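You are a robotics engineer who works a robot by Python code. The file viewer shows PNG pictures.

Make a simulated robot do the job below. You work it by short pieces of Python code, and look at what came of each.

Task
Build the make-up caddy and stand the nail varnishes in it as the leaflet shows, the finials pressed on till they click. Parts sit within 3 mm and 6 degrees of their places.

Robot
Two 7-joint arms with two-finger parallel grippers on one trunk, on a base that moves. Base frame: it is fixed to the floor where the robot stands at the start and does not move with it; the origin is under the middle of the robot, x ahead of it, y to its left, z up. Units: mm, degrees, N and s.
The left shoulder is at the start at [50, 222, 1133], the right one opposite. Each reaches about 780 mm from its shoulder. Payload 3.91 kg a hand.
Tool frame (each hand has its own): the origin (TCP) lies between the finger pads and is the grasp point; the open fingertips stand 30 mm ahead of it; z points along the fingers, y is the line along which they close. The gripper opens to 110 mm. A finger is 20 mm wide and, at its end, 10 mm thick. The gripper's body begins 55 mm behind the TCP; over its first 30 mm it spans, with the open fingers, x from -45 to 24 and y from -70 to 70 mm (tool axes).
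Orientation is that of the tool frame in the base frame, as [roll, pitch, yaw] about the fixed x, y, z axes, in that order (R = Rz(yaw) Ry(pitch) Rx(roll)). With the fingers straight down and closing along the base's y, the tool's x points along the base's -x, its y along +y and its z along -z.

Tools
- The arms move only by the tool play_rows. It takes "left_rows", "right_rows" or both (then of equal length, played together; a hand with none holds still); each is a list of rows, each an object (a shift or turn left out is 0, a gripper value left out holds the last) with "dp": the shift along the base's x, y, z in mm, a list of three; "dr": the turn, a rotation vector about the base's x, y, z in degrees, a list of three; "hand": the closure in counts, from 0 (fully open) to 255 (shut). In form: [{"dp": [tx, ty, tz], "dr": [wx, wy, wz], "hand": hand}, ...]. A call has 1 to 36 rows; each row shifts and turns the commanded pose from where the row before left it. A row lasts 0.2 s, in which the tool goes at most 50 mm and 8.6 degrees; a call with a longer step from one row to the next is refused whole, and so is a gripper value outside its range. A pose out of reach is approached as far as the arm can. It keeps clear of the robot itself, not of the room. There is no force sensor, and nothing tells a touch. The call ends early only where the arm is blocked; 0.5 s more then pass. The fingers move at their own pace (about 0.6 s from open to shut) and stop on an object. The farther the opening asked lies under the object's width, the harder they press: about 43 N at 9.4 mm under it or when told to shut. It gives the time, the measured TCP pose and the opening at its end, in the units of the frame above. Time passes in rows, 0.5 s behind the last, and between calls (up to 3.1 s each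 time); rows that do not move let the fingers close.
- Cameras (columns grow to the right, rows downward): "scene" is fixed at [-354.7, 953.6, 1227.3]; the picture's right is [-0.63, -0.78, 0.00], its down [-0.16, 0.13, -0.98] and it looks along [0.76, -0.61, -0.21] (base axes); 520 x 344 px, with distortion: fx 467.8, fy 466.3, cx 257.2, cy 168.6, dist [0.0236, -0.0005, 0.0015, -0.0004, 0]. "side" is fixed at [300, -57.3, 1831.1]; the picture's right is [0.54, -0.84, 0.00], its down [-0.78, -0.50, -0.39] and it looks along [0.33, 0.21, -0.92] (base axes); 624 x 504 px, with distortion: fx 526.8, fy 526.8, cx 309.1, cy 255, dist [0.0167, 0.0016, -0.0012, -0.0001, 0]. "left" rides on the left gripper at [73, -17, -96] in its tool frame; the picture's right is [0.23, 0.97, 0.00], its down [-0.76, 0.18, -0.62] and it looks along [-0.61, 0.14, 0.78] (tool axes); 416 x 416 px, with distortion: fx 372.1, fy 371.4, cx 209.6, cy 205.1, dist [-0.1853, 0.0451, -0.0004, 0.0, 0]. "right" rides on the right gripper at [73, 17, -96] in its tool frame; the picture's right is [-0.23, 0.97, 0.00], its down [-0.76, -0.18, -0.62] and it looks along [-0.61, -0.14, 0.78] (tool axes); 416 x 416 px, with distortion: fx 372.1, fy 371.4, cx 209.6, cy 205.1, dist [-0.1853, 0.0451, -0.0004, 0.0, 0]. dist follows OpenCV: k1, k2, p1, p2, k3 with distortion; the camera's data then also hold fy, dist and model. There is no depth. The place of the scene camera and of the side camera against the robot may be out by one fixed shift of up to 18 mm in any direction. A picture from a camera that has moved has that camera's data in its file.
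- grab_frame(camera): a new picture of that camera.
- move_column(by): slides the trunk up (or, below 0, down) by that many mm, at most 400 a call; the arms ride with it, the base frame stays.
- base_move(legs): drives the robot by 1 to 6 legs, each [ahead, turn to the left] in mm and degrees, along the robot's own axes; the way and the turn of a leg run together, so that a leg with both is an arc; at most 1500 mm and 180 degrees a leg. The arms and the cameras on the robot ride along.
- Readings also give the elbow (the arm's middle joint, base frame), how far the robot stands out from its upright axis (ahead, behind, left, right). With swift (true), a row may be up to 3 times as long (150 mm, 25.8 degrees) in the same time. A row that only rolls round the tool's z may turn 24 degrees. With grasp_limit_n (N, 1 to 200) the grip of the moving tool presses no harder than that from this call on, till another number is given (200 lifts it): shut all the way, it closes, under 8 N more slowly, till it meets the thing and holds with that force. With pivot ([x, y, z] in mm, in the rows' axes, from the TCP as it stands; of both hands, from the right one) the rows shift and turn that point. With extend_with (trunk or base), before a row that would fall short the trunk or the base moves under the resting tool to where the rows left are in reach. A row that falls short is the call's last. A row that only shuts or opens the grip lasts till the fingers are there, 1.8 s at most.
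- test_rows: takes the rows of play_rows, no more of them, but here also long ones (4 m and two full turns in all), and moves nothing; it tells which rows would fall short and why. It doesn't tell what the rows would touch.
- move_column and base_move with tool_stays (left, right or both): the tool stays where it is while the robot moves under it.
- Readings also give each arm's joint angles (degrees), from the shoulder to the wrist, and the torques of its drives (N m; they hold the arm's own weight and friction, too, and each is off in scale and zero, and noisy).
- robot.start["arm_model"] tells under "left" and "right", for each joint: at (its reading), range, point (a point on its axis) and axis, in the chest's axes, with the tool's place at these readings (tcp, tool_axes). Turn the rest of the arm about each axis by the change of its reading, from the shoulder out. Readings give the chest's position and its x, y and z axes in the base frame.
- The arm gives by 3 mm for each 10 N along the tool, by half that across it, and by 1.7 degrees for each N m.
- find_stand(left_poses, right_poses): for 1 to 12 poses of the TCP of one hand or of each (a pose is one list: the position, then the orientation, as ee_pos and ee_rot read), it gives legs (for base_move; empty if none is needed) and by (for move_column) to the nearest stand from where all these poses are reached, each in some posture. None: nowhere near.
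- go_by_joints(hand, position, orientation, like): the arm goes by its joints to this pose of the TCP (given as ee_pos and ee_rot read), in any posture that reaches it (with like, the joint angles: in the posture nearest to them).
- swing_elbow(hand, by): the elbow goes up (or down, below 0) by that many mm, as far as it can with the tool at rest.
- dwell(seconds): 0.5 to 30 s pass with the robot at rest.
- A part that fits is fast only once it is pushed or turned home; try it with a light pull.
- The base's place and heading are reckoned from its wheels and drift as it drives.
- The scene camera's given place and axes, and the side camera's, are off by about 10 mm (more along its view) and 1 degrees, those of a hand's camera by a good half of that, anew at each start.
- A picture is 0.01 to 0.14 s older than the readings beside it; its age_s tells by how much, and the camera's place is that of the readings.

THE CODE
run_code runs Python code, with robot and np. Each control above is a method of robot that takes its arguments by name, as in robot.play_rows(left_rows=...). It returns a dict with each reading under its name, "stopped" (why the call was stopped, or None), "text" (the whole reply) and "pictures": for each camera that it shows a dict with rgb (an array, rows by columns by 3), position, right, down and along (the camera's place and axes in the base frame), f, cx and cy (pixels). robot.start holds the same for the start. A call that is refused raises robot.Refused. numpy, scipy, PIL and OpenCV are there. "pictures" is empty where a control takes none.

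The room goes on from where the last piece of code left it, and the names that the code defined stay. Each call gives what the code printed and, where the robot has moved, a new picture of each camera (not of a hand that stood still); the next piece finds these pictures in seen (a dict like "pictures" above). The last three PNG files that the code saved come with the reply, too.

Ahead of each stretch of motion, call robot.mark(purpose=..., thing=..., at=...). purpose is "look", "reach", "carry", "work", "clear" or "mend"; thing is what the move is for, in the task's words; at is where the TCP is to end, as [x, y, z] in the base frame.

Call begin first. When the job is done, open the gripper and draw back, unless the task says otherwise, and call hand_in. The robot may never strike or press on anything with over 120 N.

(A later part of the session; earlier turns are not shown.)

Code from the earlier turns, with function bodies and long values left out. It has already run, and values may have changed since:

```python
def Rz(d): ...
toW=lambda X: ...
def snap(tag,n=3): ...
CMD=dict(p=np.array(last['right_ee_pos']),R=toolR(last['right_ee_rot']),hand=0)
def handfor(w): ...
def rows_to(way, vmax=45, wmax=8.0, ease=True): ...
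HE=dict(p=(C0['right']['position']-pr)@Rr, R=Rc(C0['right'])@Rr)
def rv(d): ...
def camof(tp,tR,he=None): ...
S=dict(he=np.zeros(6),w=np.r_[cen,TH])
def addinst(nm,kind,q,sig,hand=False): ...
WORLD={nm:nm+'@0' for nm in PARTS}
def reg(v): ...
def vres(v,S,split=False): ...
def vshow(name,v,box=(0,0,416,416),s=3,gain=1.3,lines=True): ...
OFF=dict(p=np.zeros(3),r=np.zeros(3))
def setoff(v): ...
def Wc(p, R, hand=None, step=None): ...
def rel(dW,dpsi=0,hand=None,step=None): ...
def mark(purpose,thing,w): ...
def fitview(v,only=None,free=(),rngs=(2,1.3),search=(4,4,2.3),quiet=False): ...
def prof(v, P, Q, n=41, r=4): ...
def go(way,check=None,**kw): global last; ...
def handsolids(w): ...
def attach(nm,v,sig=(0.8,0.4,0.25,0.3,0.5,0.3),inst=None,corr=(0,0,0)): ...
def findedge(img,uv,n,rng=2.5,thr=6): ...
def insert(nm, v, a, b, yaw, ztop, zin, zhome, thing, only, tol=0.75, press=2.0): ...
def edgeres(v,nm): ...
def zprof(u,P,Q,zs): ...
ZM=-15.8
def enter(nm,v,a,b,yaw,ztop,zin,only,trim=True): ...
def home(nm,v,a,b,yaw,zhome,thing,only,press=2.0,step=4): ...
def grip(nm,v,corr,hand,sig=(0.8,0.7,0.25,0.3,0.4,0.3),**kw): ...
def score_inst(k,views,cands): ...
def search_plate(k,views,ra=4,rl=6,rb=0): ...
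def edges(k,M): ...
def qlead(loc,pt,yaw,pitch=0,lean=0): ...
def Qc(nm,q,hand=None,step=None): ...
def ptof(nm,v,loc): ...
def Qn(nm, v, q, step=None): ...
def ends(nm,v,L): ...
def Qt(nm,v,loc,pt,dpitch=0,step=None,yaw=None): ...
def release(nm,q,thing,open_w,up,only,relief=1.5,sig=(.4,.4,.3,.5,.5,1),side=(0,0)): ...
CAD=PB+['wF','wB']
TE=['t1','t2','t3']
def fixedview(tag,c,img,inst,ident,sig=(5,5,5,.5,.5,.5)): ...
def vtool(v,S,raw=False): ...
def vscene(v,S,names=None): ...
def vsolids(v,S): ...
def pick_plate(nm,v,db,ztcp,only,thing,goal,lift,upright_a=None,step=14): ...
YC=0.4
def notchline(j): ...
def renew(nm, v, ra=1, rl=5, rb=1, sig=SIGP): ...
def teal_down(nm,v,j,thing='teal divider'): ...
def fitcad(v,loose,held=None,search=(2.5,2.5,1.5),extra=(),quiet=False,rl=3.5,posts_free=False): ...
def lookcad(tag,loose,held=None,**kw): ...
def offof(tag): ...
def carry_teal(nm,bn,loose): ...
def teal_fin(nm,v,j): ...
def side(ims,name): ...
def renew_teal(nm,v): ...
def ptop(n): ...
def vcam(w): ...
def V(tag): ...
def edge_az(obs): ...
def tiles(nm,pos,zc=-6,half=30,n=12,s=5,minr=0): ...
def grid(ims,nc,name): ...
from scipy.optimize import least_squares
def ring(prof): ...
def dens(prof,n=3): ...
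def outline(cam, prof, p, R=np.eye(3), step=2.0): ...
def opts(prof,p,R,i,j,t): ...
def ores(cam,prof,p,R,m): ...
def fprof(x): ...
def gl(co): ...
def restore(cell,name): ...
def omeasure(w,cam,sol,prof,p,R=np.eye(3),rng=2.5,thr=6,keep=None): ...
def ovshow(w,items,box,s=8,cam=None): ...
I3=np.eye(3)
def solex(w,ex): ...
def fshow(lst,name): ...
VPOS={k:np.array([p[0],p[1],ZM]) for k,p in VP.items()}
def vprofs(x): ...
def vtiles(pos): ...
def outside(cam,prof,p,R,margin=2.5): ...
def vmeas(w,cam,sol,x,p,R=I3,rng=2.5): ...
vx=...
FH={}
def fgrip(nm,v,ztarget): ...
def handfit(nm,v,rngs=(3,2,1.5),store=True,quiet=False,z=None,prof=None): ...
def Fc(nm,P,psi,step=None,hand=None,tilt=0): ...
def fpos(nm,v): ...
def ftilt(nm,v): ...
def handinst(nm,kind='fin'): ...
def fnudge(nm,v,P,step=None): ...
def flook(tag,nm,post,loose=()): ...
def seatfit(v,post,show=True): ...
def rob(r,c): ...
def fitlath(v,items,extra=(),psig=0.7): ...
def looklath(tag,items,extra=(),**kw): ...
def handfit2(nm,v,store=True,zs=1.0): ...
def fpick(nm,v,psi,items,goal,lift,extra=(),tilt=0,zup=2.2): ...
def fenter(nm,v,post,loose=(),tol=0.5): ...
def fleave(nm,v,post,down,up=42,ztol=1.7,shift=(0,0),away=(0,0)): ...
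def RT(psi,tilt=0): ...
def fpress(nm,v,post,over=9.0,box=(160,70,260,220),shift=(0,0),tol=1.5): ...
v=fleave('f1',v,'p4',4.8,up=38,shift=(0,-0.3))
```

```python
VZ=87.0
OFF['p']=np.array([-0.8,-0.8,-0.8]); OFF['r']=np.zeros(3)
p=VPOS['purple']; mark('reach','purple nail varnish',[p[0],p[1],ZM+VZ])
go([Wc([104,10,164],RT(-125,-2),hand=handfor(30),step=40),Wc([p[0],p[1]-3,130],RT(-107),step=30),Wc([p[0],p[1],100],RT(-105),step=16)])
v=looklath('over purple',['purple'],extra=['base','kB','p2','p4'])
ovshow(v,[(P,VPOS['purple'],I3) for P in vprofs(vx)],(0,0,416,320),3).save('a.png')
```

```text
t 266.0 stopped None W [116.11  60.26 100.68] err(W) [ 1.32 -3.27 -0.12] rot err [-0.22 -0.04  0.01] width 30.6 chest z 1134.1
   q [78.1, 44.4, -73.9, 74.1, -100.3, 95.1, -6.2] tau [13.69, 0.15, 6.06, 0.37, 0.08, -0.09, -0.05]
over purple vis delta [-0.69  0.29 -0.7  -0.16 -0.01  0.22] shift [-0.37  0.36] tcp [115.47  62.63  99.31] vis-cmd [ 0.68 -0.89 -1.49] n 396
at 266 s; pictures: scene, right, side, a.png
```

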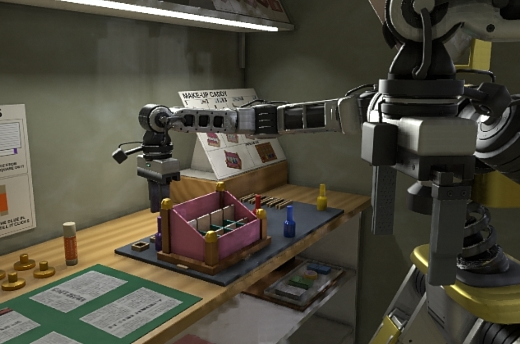

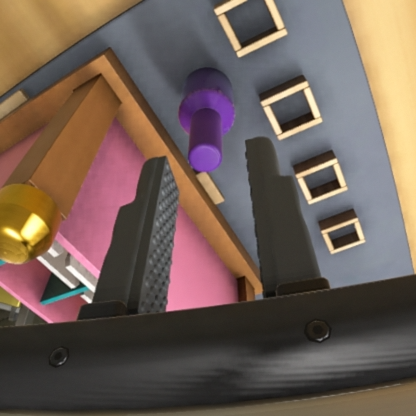

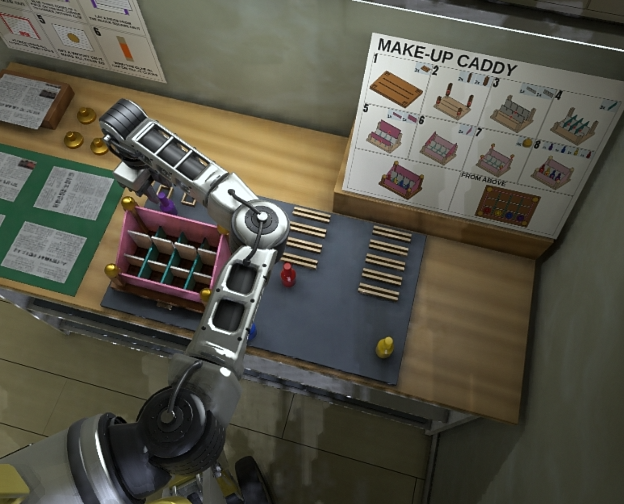

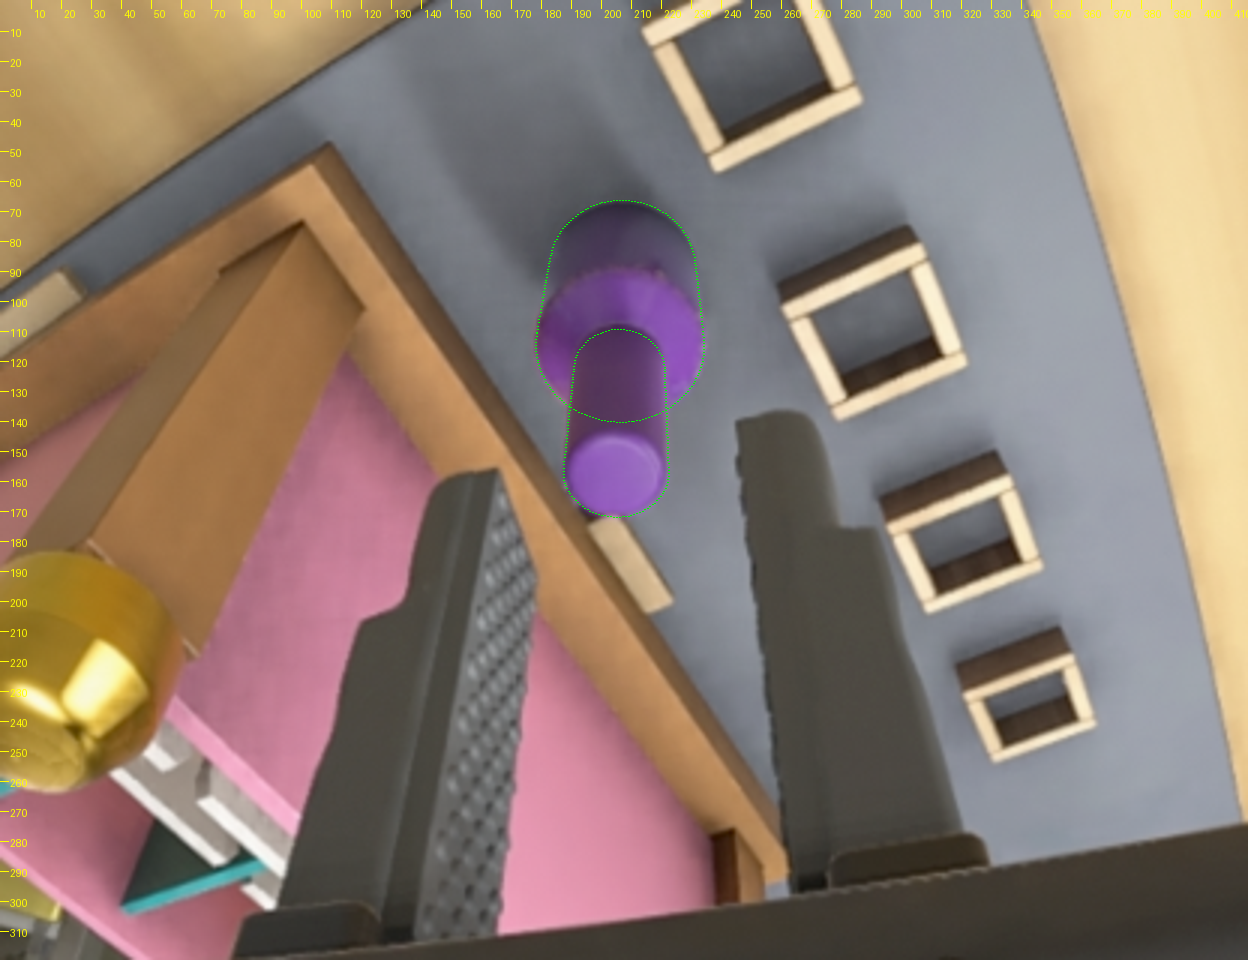

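```python
VZ=88.0
def vhand(nm,v,store=True):
    cam=camof(np.zeros(3),np.eye(3),HE); sol=handsolids(v['w']); h=FH[nm]; up=h['R'][:,2]
    # cap stays on the pads' centre plane; the bottle may sit off in x and swing about the closing axis
    def pose(x):
        R=rv(np.array([x[3],x[2],0.]))@h['R0']; g=h['p0']+h['R0'][:,2]*66+[x[0],x[1],0]; return g-R[:,2]*66,R
    x=np.zeros(5)
    for rng in (4,2.5,1.6):
        ms=vmeas(v,cam,sol,vx,*pose(x),rng=rng); P=vprofs(vx)
        r=least_squares(lambda x:np.r_[np.concatenate([rob(ores(cam,P[a],*pose(x),m)+x[4],0.4)/0.7 for a,m in ms]),x[0]/0.8,x[1]/0.2,x[2]/0.7,x[3]/0.3,x[4]/0.5],x); x=r.x
    p,R=pose(x); print(v['tag'],'in hand',p.round(2),'fit',x.round(2),'n',sum(len(m[0]) for a,m in ms))
    if store: h['p'],h['R']=p,R
    return ovshow(v,[(Q,p,R) for Q in vprofs(vx)],(150,70,270,230),5,cam=cam)
def vpick(nm,v,psi,goal,lift,extra=(),items=None):
    setoff(v); OFF['r']=np.zeros(3); R=RT(psi); tcp=VPOS[nm]-R@np.array([0,YC,VZ])
    go([Wc(tcp,R,step=14)])
    v=looklath('at '+nm,items or [nm],extra,psig=0.4); tp,tR=vtool(v,S)
    ph=tR.T@(VPOS[nm]-tp); print('seen in hand',ph); assert abs(ph[0])<3.5 and abs(ph[1]-YC)<2.5
    corr=R@np.array([0,ph[1]-YC,0]); way=[]
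    if np.linalg.norm(corr)>0.9: way=[rel(corr)]
    else: corr*=0
    go(way+[rel(corr,hand=handfor(10))])
    R0=tR.T.copy(); g=ph+R0[:,2]*66; ph[1]+=YC-g[1]
    FH[nm]=dict(p=ph,R=R0,R0=R0,p0=ph.copy()); handinst(nm,'bottle')
    mark('carry',nm+' nail varnish',goal)
    go([rel([0,0,20],step=20)]+[rel(d,step=38) for d in lift])
    v=snap(nm+' lifted'); reg(v); v['m']={}; vhand(nm,v).save('a.png'); handinst(nm,'bottle'); return v
CELL={'red':70.7,'yellow':23.5,'blue':-23.5,'purple':-70.7}
v=vpick('purple',v,-105,[-40.2,-70.7,88],[[-3,-10,128]],extra=['base','kB','p2','p4'])
```

```text
t 266.8 stopped None W [114.22  61.54  72.78] err(W) [ 1.67 -2.54 -0.91] rot err [-0.22 -0.04 -0.09] width 30.6 chest z 1134.1
   q [75.3, 44.3, -74.7, 74.3, -101.4, 92.0, -5.9] tau [13.51, -0.61, 5.92, 0.65, 0.01, -0.09, -0.14]
at purple vis delta [-1.08  0.1  -0.24 -0.19 -0.06  0.28] shift [-0.09  0.03] tcp [112.72  62.44  71.86] vis-cmd [ 0.16 -1.64 -1.82] n 407
seen in hand [ 1.48  0.57 87.65]
t 267.4 stopped None W [114.13  61.88  72.68] err(W) [ 1.58 -2.2  -1.01] rot err [-0.22 -0.04 -0.09] width 14.1 chest z 1134.1
   q [75.3, 44.3, -74.7, 74.2, -101.4, 92.0, -5.9] tau [13.6, 0.48, 6.29, 0.89, 0.04, -0.02, -0.13]
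t 268.7 stopped None W [111.22  52.1  201.08] err(W) [ 1.67 -1.98 -0.61] rot err [-0.22 -0.04 -0.09] width 14.1 chest z 1133.9
   q [89.1, 45.0, -72.4, 74.9, -95.2, 106.3, -5.1] tau [14.46, -1.6, 5.93, 0.37, 0.18, 0.06, -0.04]
purple lifted in hand [ 0.39  0.81 87.65] fit [-0.17  0.22 -0.8  -0.19  0.52] n 86
at 269 s; pictures: scene, right, side, a.png
```

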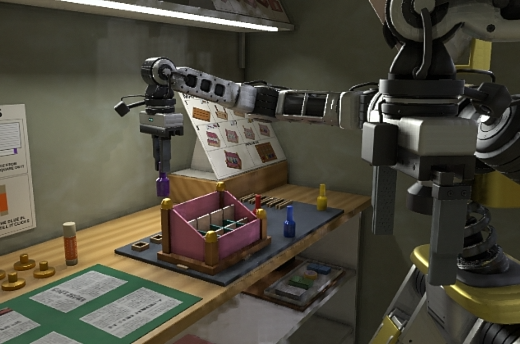

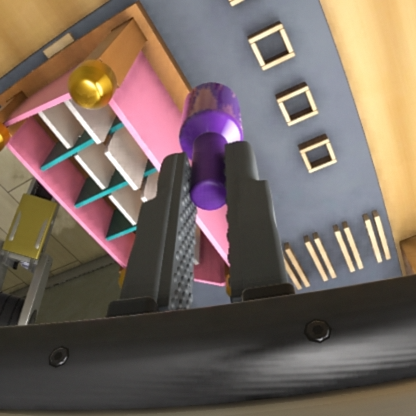

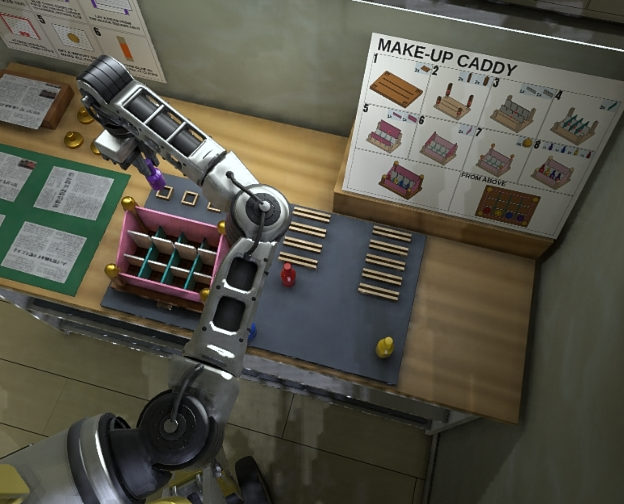

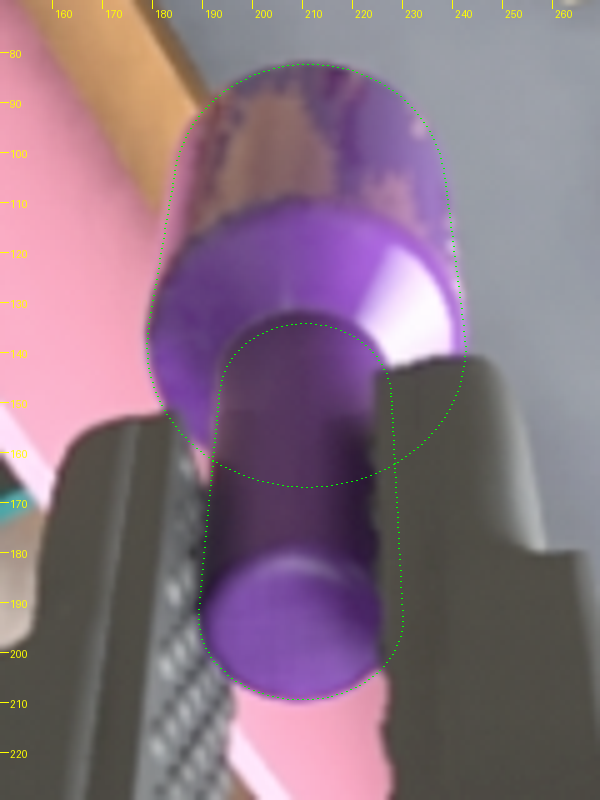

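```python
def Vc(nm,P,psi,step=None):
    R=RT(psi); return Wc(np.array(P,float)-R@FH[nm]['p'],R,None,step)
def vlook(tag,nm,loose=()):
    v=lookcad(tag,list(loose),None,quiet=True); tp,tR=vtool(v,S); vhand(nm,v); handinst(nm,'bottle')
    print(tag,'vis delta',S[v['id']].round(2),'vis-cmd',(tp-toW(v['cmd'][0])).round(2),'bottle',fpos(nm,v).round(2),'tilt',ftilt(nm,v).round(2),{k:(len(r),round(float(np.median(np.abs(r))),2)) for k,r in vres(v,S,True).items()}); return v
OFF['p']=np.array([0,-1.8,-1.5]); OFF['r']=np.zeros(3)
go([Vc('purple',[45,-5,114],-105,step=45),Vc('purple',[-34,-65,90],-105,step=42),Vc('purple',[-40,-70,76],-105,step=18),Vc('purple',[-40.2,-70.3,57],-105,step=19)])
v=vlook('purple hover','purple',['wF','wB'])
vshow('a.png',v,(0,0,416,320),3)
```

```text
t 270.7 stopped None W [-43.46 -70.29 143.18] err(W) [-2.37 -1.63 -2.97] rot err [ 0.04 -0.22  0.01] width 14.1 chest z 1132.0
   q [81.0, 76.9, -74.5, 129.0, -87.6, 96.4, 17.6] tau [7.0, 0.53, 5.58, -0.81, 0.06, -0.08, -0.12]
purple hover in hand [ 0.43  0.69 87.65] fit [-0.06  0.33 -0.87 -0.    0.5 ] n 85
purple hover vis delta [ 0.17 -2.13 -0.31 -0.   -0.02  0.04] vis-cmd [-1.6  -2.06 -3.13] bottle [-41.54 -70.35  55.37] tilt [-0.09  0.34] {'base@0': (33, 0.56), 'p4@s8': (18, 0.26), 'kF@s2': (64, 0.15), 'wF@s16': (69, 0.07), 'wB@s17': (67, 0.09), 'kB@s4': (9, 0.42), 't1@s3': (118, 0.44), 's2@s1': (28, 1.19)}
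at 271 s; pictures: scene, right, side, a.png
```

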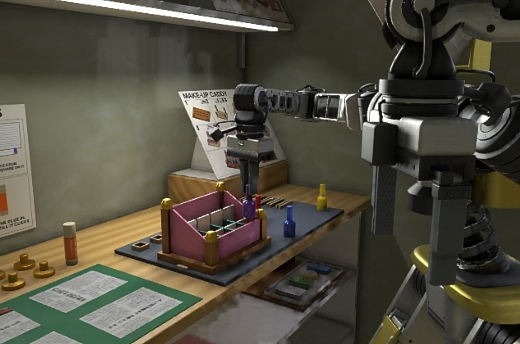

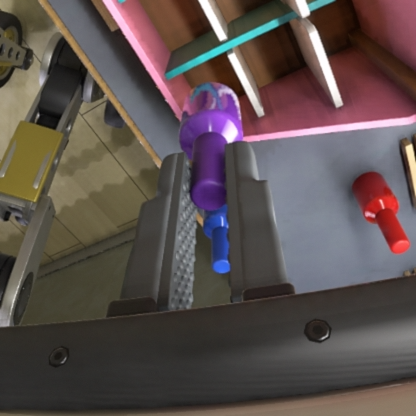

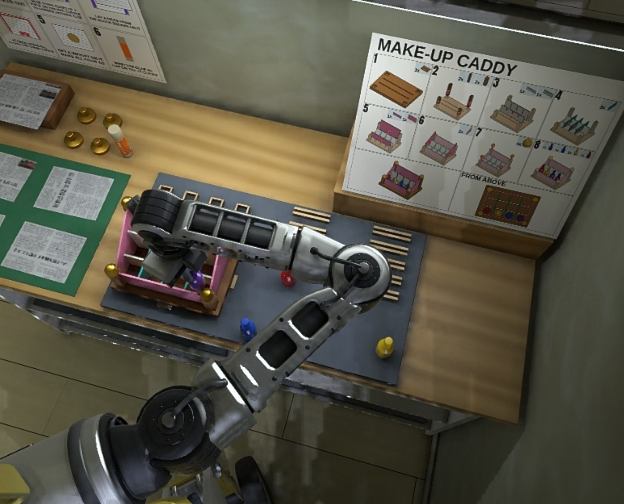

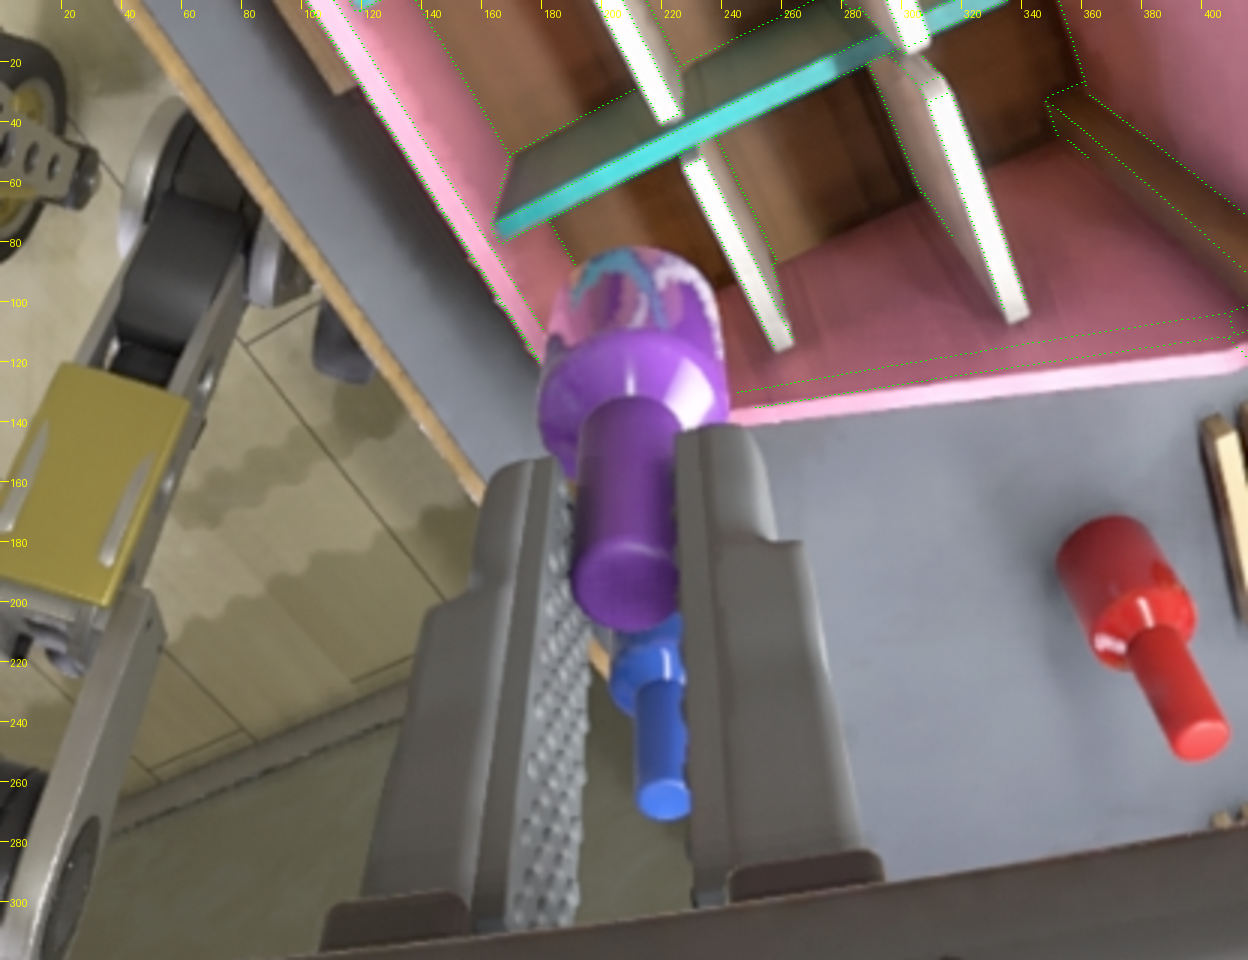

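```python
print({k:S[k].round(2) for k in ['s2@s','s2@s1','s1@s','s1@s1','kF@s','kF@s2','kB@s2','kB@s4']})
WORLD['s2']='s2@s'; v['inst']['s2']='s2@s'
fitcad(v,['wF','wB'],None); k1=renew_teal('t1',v); fitview(v,CAD+TE+['kF','kB','s2'],free=[k1,WORLD['wF'],WORLD['wB']],search=None,rngs=(1.3,)); print(S[k1],fpos('purple',v))
vshow('a.png',v,(0,0,416,320),3)
```

```text
{'s2@s': array([  0.28, -95.85,  -0.08,   0.17,   0.01,  -0.19]), 's2@s1': array([  0.28, -95.85,  -0.08,  -3.08,   0.01,  -0.19]), 's1@s': array([ 0.06, 94.87, -0.05, -0.09,  0.03, -0.  ]), 's1@s1': array([ 0.07, 94.54, -0.05, -0.31,  0.03, -0.04]), 'kF@s': array([-60.35,   0.3 ,   0.01,  -0.23,   0.  , -89.96]), 'kF@s2': array([-59.99,   0.3 ,   0.01,   0.03,   0.01, -90.02]), 'kB@s2': array([ 59.97,  -0.6 ,   0.34,  -0.74,   0.01, -89.96]), 'kB@s4': array([ 60.21,  -0.6 ,   0.34,   0.42,   0.01, -89.93])}
purple hover vis delta [ 0.17 -1.85 -0.86 -0.06  0.02  0.1 ] | tcp [-42.68 -70.45 142.48] | vis-cmd [-1.59 -1.79 -3.68]
    {'base@0': (34, 0.36), 'p4@s8': (17, 0.29), 'kF@s2': (64, 0.23), 'wF@s17': (67, 0.07), 'wB@s18': (73, 0.07), 'kB@s4': (9, 0.82), 't1@s3': (106, 0.87), 's2@s': (120, 0.17)}
    {'wF': [-20.55, -0.25, -10.84, -0.44, 0.03, -90.19], 'wB': [20.18, -0.19, -10.79, 0.41, 0.02, -90.17]}
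purple hover vis delta [ 0.22 -1.4  -0.28 -0.07  0.01  0.05] | tcp [-42.63 -70.   143.05] | vis-cmd [-1.54 -1.33 -3.1 ]
    {'base@0': (31, 0.41), 'p4@s8': (18, 0.71), 'kF@s2': (64, 0.14), 'wF@s17': (67, 0.06), 'wB@s18': (72, 0.07), 'kB@s4': (9, 0.46), 't1@s4': (126, 0.21), 's2@s': (121, 0.14)}
[ -0.17 -46.53   0.2    0.61  -0.18  -0.75] [-41.53 -69.73  55.4 ]
at 271 s; pictures: a.png
```

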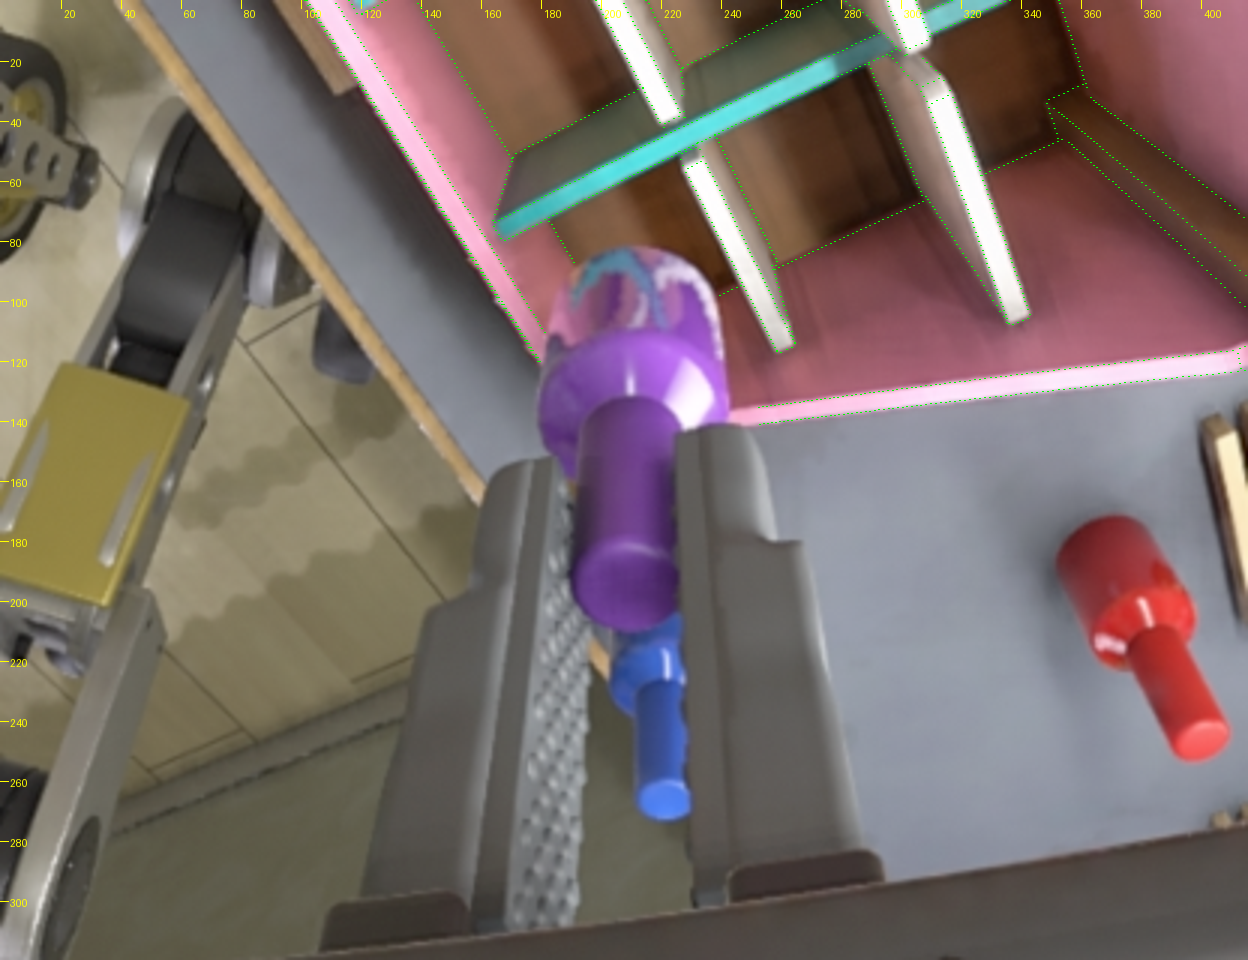

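```python
def vseat(nm,v,b):
    go([fnudge(nm,v,[-40.1,b,46],step=10),fnudge(nm,v,[-40.1,b,5],step=14)])
    v=vlook(nm+' low',nm); z0=(vtool(v,S)[0]-toW(v['cmd'][0]))[2]; F=fpos(nm,v)
    go([fnudge(nm,v,[F[0]+0.8*(-40.1-F[0]),F[1]+0.8*(b-F[1]),1.5]),fnudge(nm,v,[F[0]+0.8*(-40.1-F[0]),F[1]+0.8*(b-F[1]),-1.2],step=1.4)])
    v=vlook(nm+' down',nm); print('give',(vtool(v,S)[0]-toW(v['cmd'][0]))[2]-z0); return v
v=vseat('purple',v,-70.7)
vshow('a.png',v,(0,0,416,320),3)
```

```text
t 271.8 stopped None W [-39.44 -70.6   93.08] err(W) [ 0.21 -0.97 -2.67] rot err [ 0.02 -0.32 -0.09] width 14.1 chest z 1132.0
   q [74.2, 77.3, -78.5, 128.6, -95.4, 89.1, 16.7] tau [8.12, 0.92, 5.87, 0.51, 0.19, -0.09, -0.17]
purple low in hand [ 0.14  0.28 87.65] fit [-0.28  0.15 -0.93  0.21  0.07] n 63
purple low vis delta [-0.67 -0.48 -0.89  0.01  0.12  0.04] vis-cmd [-0.33 -1.65 -3.44] bottle [-39.36 -71.23   4.66] tilt [0.16 0.45] {'base@0': (51, 0.58), 'p4@s8': (8, 1.04), 'kF@s2': (145, 0.11), 'wF@s17': (100, 0.1), 'wB@s18': (121, 0.15), 'kB@s4': (13, 0.78), 't1@s4': (201, 0.22), 't2@s2': (16, 1.52), 's2@s': (95, 0.37)}
t 272.7 stopped None W [-42.35 -69.83  88.08] err(W) [-2.1  -0.62 -1.81] rot err [ 0.04 -0.22  0.01] width 14.1 chest z 1132.0
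   q [73.6, 77.1, -78.8, 128.5, -96.1, 88.4, 16.8] tau [6.97, 0.43, 5.01, -0.09, 0.0, -0.14, -0.08]
purple down in hand [ 1.16  0.43 87.65] fit [-0.18  0.12 -0.13  0.04 -0.11] n 48
purple down vis delta [-0.1  -1.35  0.23  0.02  0.07  0.13] vis-cmd [-0.57 -1.19 -2.31] bottle [-39.8  -69.27  -0.07] tilt [-0.19 -0.37] {'base@0': (60, 0.97), 'p4@s8': (4, 0.82), 'kF@s2': (146, 0.13), 'wF@s17': (103, 0.16), 'wB@s18': (130, 0.13), 'kB@s4': (12, 0.65), 't1@s4': (208, 0.21), 't2@s2': (3, 0.94), 's2@s': (87, 0.51)}
give 1.1312723048422555
at 273 s; pictures: scene, right, side, a.png
```

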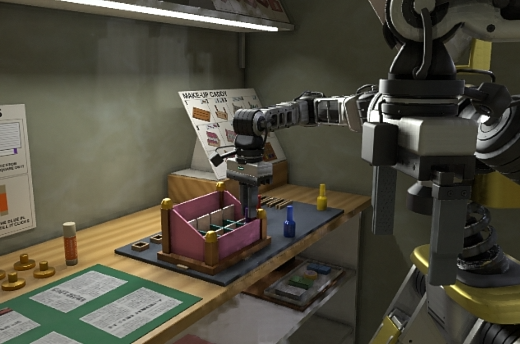

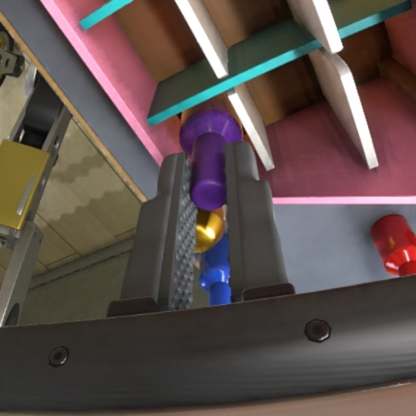

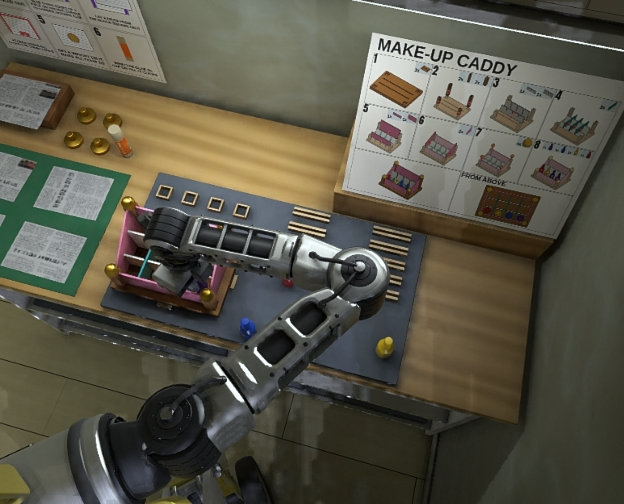

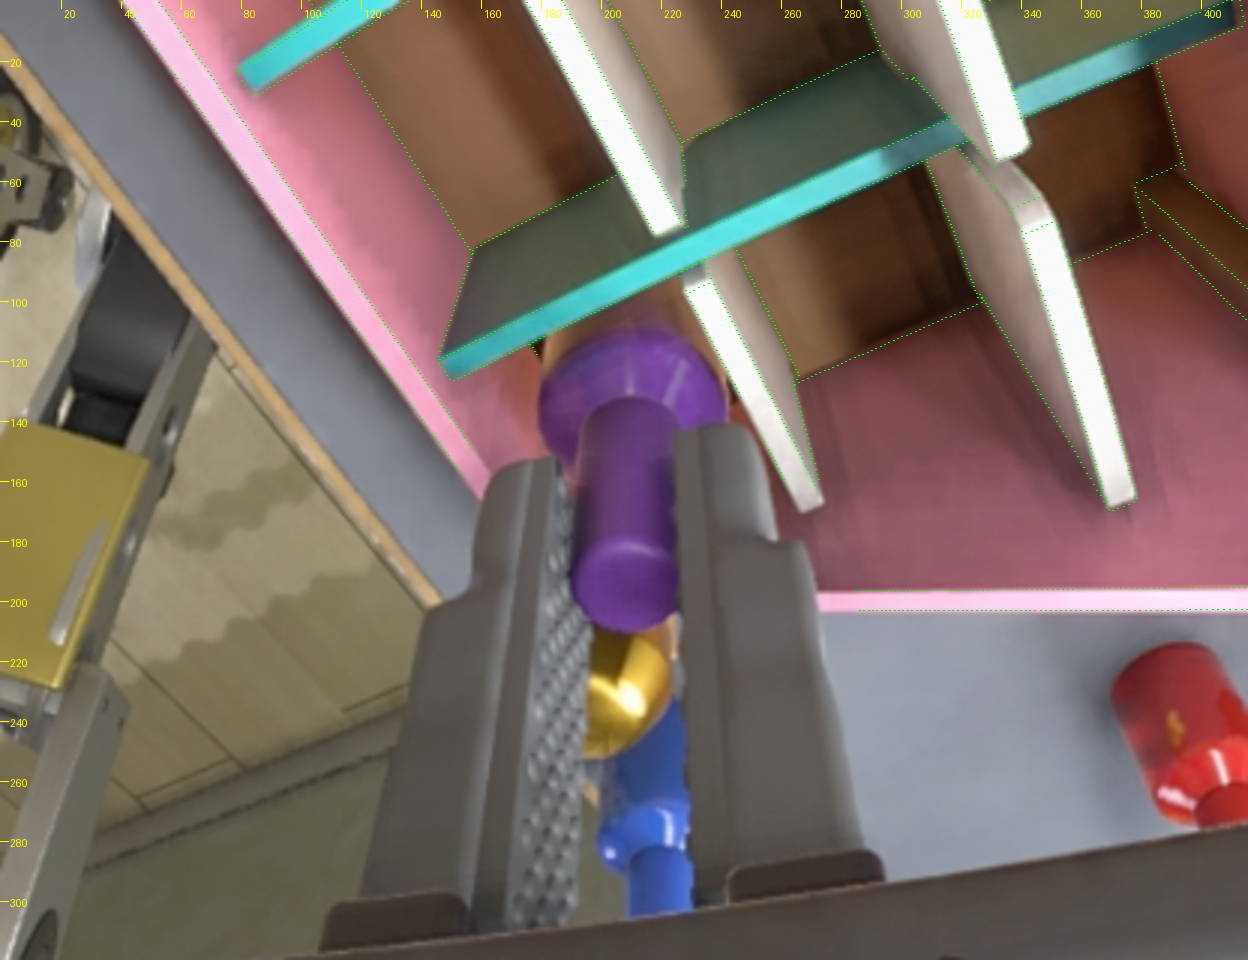

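```python
def vstand(v,nm,p0,show=True):
    cam=vcam(v); sol=solex(v,[nm]); x=np.r_[p0[:2],0,0,0.]; P=vprofs(vx)
    pose=lambda x:(np.r_[x[:2],0],rv(np.array([x[2],x[3],0])))
    for rng in (4,2.5,1.6):
        ms=vmeas(v,cam,sol,vx,*pose(x),rng=rng)
        r=least_squares(lambda x:np.r_[np.concatenate([rob(ores(cam,P[a],*pose(x),m)+x[4],0.4)/0.7 for a,m in ms]),x[2:4]/0.1,x[4]/0.5],x); x=r.x
    print(nm,'stands at',x.round(2),'n',sum(len(m[0]) for a,m in ms),'med',np.median(np.abs(r.fun)).round(2)*0.7); return pose(x)
def vleave(nm,v,up=38):
    F=fpos(nm,v); mark('clear',nm+' nail varnish',toW(CMD['p'])+[0,0,up])
    go([rel([0,0,0.4],hand=None),rel([0,0,0.4],hand=handfor(27)),rel([0,0,up],step=19)])
    addinst(nm+'@s','bottle',np.r_[F[:2],0,0,0,0],[1]*6); WORLD[nm]=nm+'@s'
    v=lookcad(nm+' left',[],None,quiet=True); p,R=vstand(v,nm,F); S[nm+'@s'][:3]=p; VPOS[nm]=p
    ovshow(v,[(Q,p,R) for Q in vprofs(vx)],(100,20,320,240),4).save('a.png'); return v
v=vleave('purple',v)
OFF['p']=np.array([-0.5,-2.0,-2.2]); OFF['r']=np.zeros(3); p=VPOS['blue']
for psi,tilt in ((-90,0),(-105,0),(-45,0)):
    way=[Wc([-70,-140,124],RT((psi-105)/2,tilt/2),hand=handfor(30),step=40),Wc([p[0],p[1]+2,116],RT(psi,tilt),step=30),Wc([p[0],p[1],100],RT(psi,tilt),step=16),Wc([p[0],p[1],72],RT(psi,tilt)),Wc([p[0],p[1],165],RT(psi,tilt))]
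    print(psi,tilt,robot.test_rows(right_rows=rows_to(way)[0])['text'][:400])
```

```text
t 274.2 stopped None W [-40.2  -70.66 125.58] err(W) [ 0.04 -1.45 -2.31] rot err [ 0.02 -0.32  0.01] width 27.3 chest z 1132.0
   q [77.5, 77.3, -74.8, 128.9, -90.5, 94.0, 16.9] tau [7.37, 0.32, 5.7, -0.41, 0.06, 0.04, -0.03]
purple stands at [-39.24 -69.15   0.02   0.02   0.06] n 78 med 0.22399999999999998
-90 0 right hand would fall short: row 4 (row 4: joint 4 at its end (1 is at the shoulder); short by 12.0 mm and 2.0 degrees; the last pose is in reach with the trunk moved by -50.0 mm; with extend_with the robot looks for a place from which the rows are in reach)
-105 0 right hand would fall short: row 4 (row 4: joint 4 at its end (1 is at the shoulder); short by 12.0 mm and 0.0 degrees; the last pose is in reach with the trunk moved by -50.0 mm; with extend_with the robot looks for a place from which the rows are in reach)
-45 0 right hand would fall short: row 8 (row 8: joint 4 at its end (1 is at the shoulder); short by 11.0 mm and 8.0 degrees; the last pose is in reach with the trunk moved by -50.0 mm; with extend_with the robot looks for a place from which the rows are in reach)
at 274 s; pictures: scene, right, side, a.png
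```

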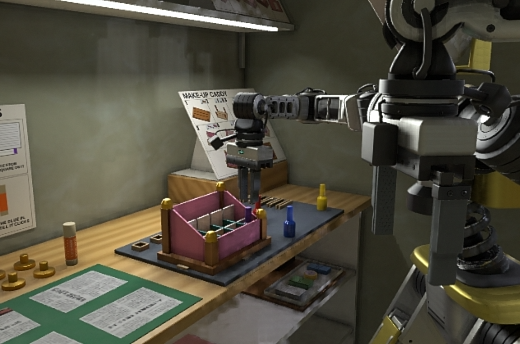

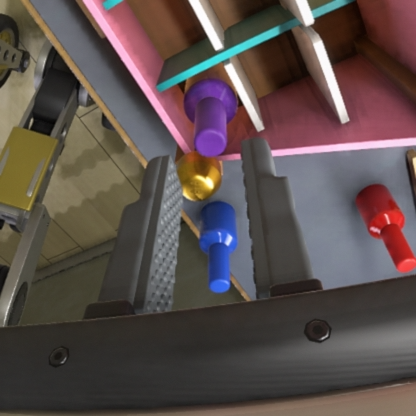

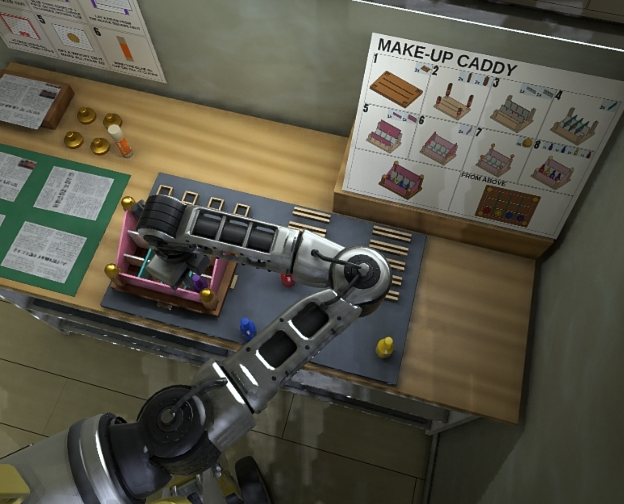

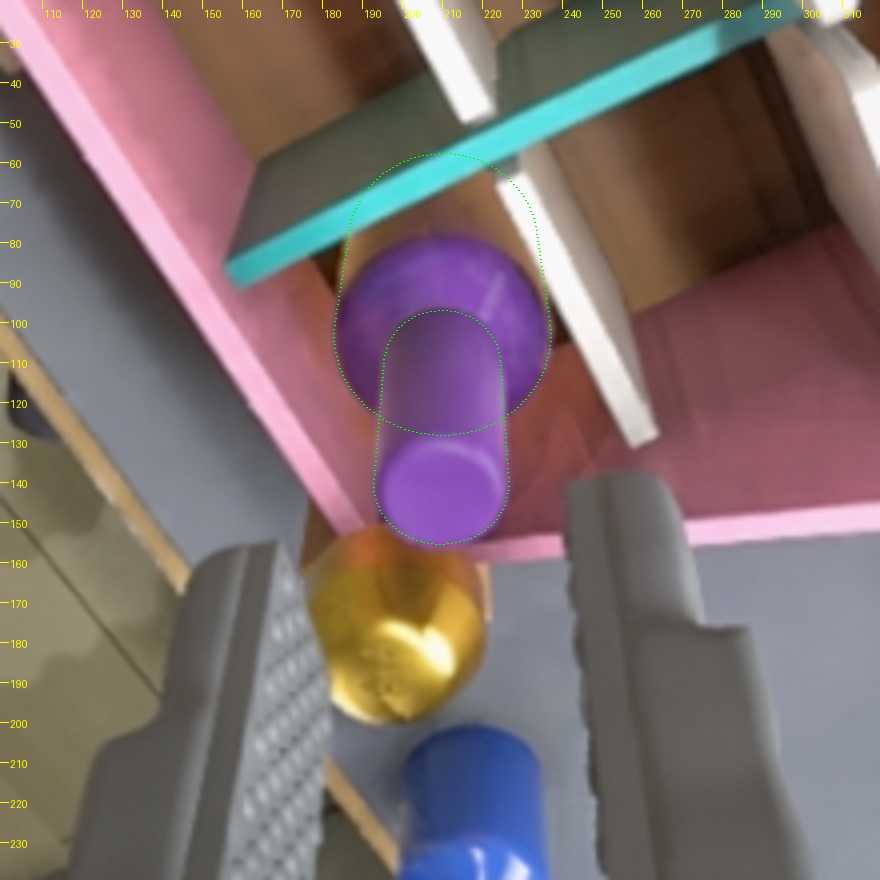

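```python
def vtcp(P,R,hgrip=67.0,zt=21.0): return np.array(P,float)+[0,0,hgrip]-R@np.array([0,YC,zt])
for psi,tilt in ((-50,10),(-50,13),(-35,10)):
    R=RT(psi,tilt); t=vtcp(p,R)
    way=[Wc([-62,-140,126],RT((psi-105)/2,tilt*0.7),hand=handfor(30),step=40),Wc(t+[0,2,44],R,step=30),Wc(t+[0,0,29],R,step=16),Wc(t,R),Wc(t+[0,0,105],R),Wc(vtcp([-45,-60,88],R),R),Wc(vtcp([-40,-23.5,60],R),R),Wc(vtcp([-40,-23.5,0],R),R)]
    print(psi,tilt,t.round(1),robot.test_rows(right_rows=rows_to(way)[0])['text'][:300])
```

```text
-50 10 [ -88.5 -182.2   71.9] every row is in reach
-50 13 [ -87.8 -183.    71.7] every row is in reach
-35 10 [ -87.8 -181.5   71.9] every row is in reach
at 274 s; pictures: scene, side
```

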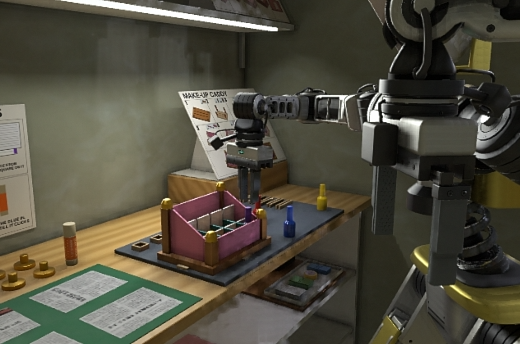

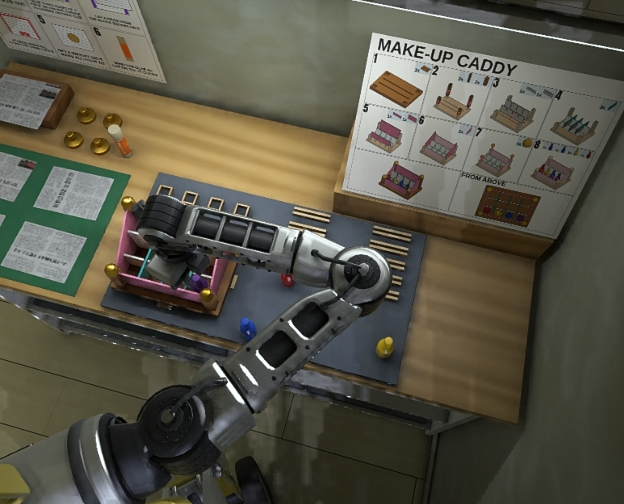

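```python
R=RT(-50,10); t=vtcp(p,R); mark('reach','blue nail varnish',t)
go([Wc([-62,-140,126],RT(-77,7),hand=handfor(30),step=40),Wc(t+[0,2,44],R,step=30),Wc(t+[0,0,29],R,step=16)])
v=looklath('over blue',['blue','red'],extra=['base','p3'])
ovshow(v,[(P,VPOS[n],I3) for P in vprofs(vx) for n in ('blue','red')],(0,0,416,320),3).save('a.png')
```

```text
t 276.4 stopped None W [ -88.72 -182.81   99.78] err(W) [-0.74 -2.66 -3.3 ] rot err [ 0.34 -0.1   0.05] width 30.5 chest z 1131.6
   q [74.8, 111.7, -83.6, 140.7, -83.5, 75.5, -61.9] tau [2.02, 0.74, 5.0, -0.36, 0.29, -0.06, -0.03]
over blue vis delta [ 1.33 -0.68  0.06  0.01  0.01  0.02] shift [-0.09  0.06  0.57 -0.22] tcp [ -88.35 -182.87   99.76] vis-cmd [-0.37 -2.71 -3.32] n 200
at 276 s; pictures: scene, right, side, a.png
```

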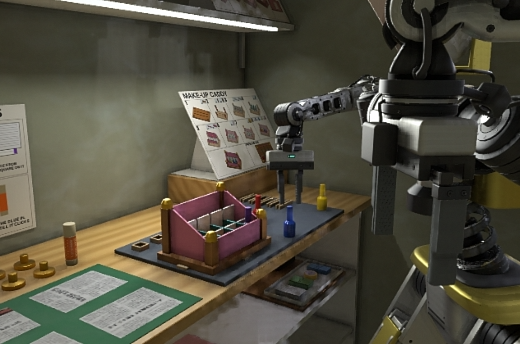

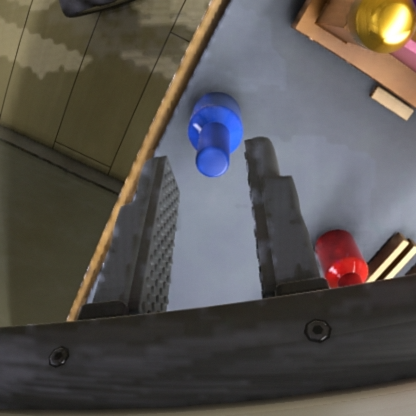

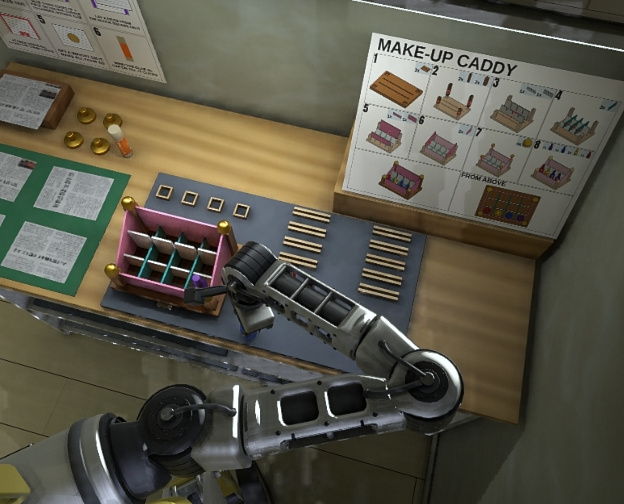

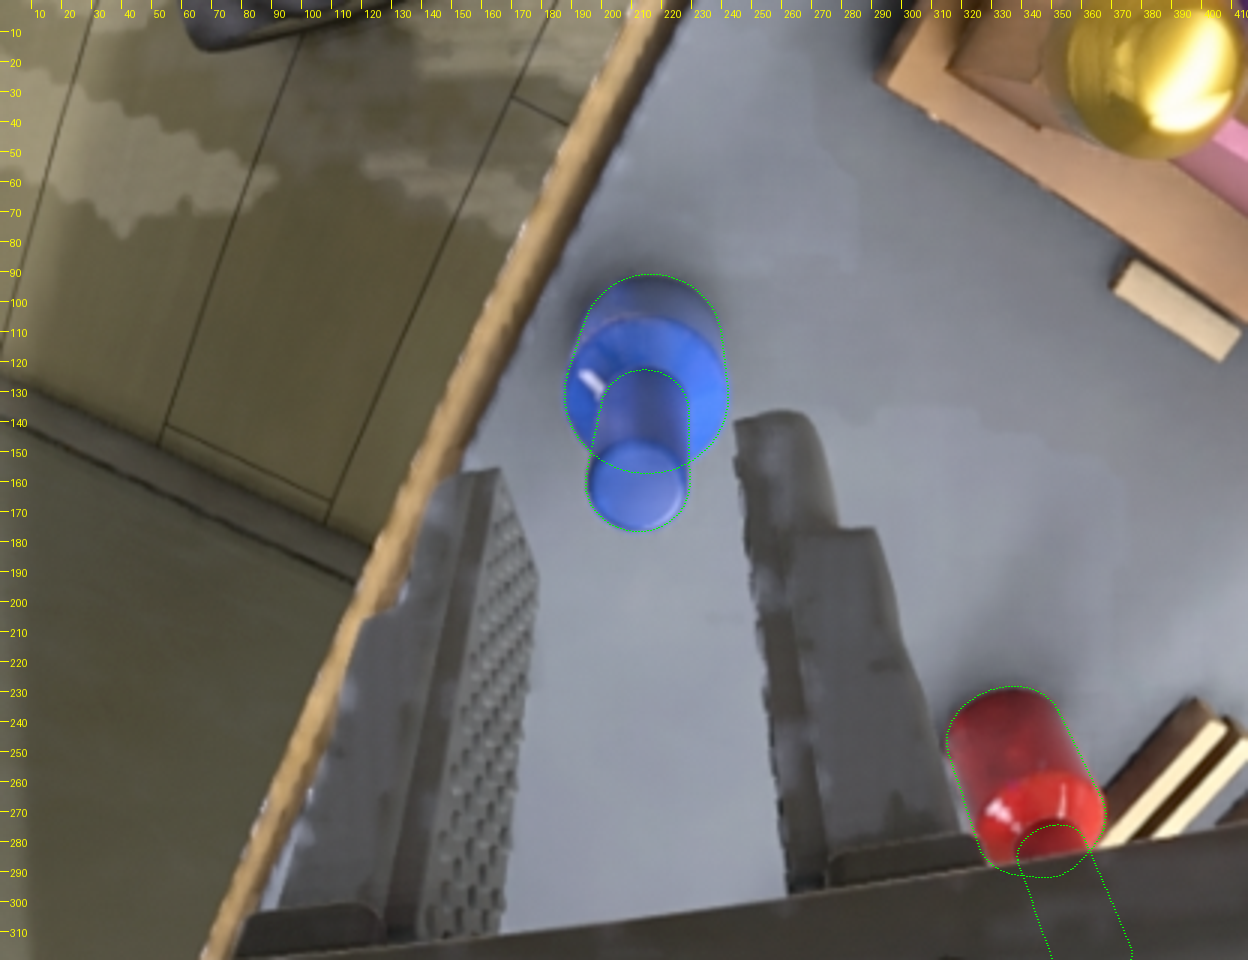

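```python
def vpick(nm,v,R,goal,lift,extra=(),items=None):
    setoff(v); OFF['r']=np.zeros(3); tcp=vtcp(VPOS[nm],R)
    go([Wc(tcp,R,step=14)])
    v=looklath('at '+nm,items or [nm],extra,psig=0.4); tp,tR=vtool(v,S)
    ph=tR.T@(VPOS[nm]-tp); R0=tR.T.copy(); g=ph+R0[:,2]*66; print('seen in hand',ph,'cap',g); assert abs(g[0])<3.5 and abs(g[1]-YC)<2.5
    corr=R@np.array([0,g[1]-YC,0]); way=[]
    if np.linalg.norm(corr)>0.9: way=[rel(corr)]
    else: corr*=0
    go(way+[rel(corr,hand=handfor(10))])
    ph[1]+=YC-g[1]
    FH[nm]=dict(p=ph,R=R0,R0=R0,p0=ph.copy()); handinst(nm,'bottle')
    mark('carry',nm+' nail varnish',goal)
    go([rel([0,0,20],step=20)]+[rel(d,step=40) for d in lift])
    v=snap(nm+' lifted'); reg(v); v['m']={}; vhand(nm,v).save('b.png'); handinst(nm,'bottle'); assert v['w']>12; return v
def Vc(nm,P,R,step=None): return Wc(np.array(P,float)-R@FH[nm]['p'],R,None,step)
def vlook(tag,nm,loose=(),refit=True):
    v=lookcad(tag,list(loose),None,quiet=True); tp,tR=vtool(v,S); vhand(nm,v,store=refit); handinst(nm,'bottle')
    print(tag,'vis delta',S[v['id']].round(2),'vis-cmd',(tp-toW(v['cmd'][0])).round(2),'bottle',fpos(nm,v).round(2),'tilt',ftilt(nm,v).round(2),{k:(len(r),round(float(np.median(np.abs(r))),2)) for k,r in vres(v,S,True).items()}); return v
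v=vpick('blue',v,R,vtcp([-40.1,-23.5,0],R),[[5,16,102]],extra=['base','p3'],items=['blue','red'])
OFF['p']=np.array([-0.5,-1.8,-2.2])
go([Vc('blue',[-48,-60,92],R,step=42),Vc('blue',[-40.5,-26,82],R,step=36),Vc('blue',[-40.1,-23.5,57],R,step=14)])
v=vlook('blue hover','blue',['wF','wB'])
vshow('a.png',v,(0,0,416,320),3)
```

```text
t 277.3 stopped None W [ -88.58 -181.8    72.98] err(W) [-0.38 -2.42 -2.22] rot err [0.22 0.05 0.09] width 30.5 chest z 1134.0
   q [74.7, 109.9, -90.9, 139.6, -89.3, 71.0, -61.3] tau [2.83, 1.98, 4.96, 0.72, 0.32, -0.07, -0.11]
at blue vis delta [-0.13 -0.74 -0.71  0.01 -0.01 -0.03] shift [ 0.22 -0.07  0.22  0.09] tcp [ -88.11 -182.6    72.16] vis-cmd [ 0.1  -3.22 -3.04] n 210
seen in hand [-11.42   0.39  87.32] cap [ 0.2   0.47 22.35]
t 277.8 stopped None W [ -88.68 -181.77   72.88] err(W) [-0.47 -2.39 -2.32] rot err [0.22 0.05 0.09] width 14.2 chest z 1134.0
   q [74.7, 110.0, -90.8, 139.7, -89.3, 71.0, -61.3] tau [2.28, 1.3, 4.64, 0.52, 0.27, -0.11, -0.11]
t 279.1 stopped None W [ -85.14 -166.39  175.78] err(W) [-1.93 -3.01 -1.42] rot err [ 0.28 -0.02  0.07] width 14.2 chest z 1131.7
   q [83.0, 106.7, -69.7, 138.4, -70.1, 91.7, -55.9] tau [3.03, -0.3, 4.63, -1.82, 0.34, -0.11, -0.16]
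blue lifted in hand [-11.7    0.37  87.25] fit [ 0.09 -0.03 -0.32 -0.07  0.24] n 66
t 280.9 stopped None W [-37.67 -25.36 143.98] err(W) [-0.12 -0.65 -3.18] rot err [ 0.28 -0.02  0.07] width 14.2 chest z 1135.6
   q [77.9, 72.5, -72.1, 121.7, -83.2, 89.5, -40.4] tau [8.88, 0.71, 6.17, 0.07, 0.25, -0.18, -0.1]
blue hover in hand [-11.88   0.23  87.21] fit [ 0.14 -0.01 -0.53  0.06  0.51] n 66
blue hover vis delta [ 1.13 -0.81 -0.9   0.02 -0.06  0.11] vis-cmd [ 0.38 -2.54 -4.88] bottle [-39.04 -24.15  54.33] tilt [-0.45  0.39] {'base@0': (147, 0.17), 'p3@x': (5, 0.53), 'kF@s2': (47, 0.13), 'wF@s18': (70, 0.08), 'wB@s19': (118, 0.07), 'kB@s4': (100, 0.82), 't1@s4': (37, 0.34), 't2@s2': (136, 0.28), 't3@s1': (74, 0.36), 's2@s': (17, 0.16)}
at 281 s; pictures: scene, right, side, b.png, a.png
```

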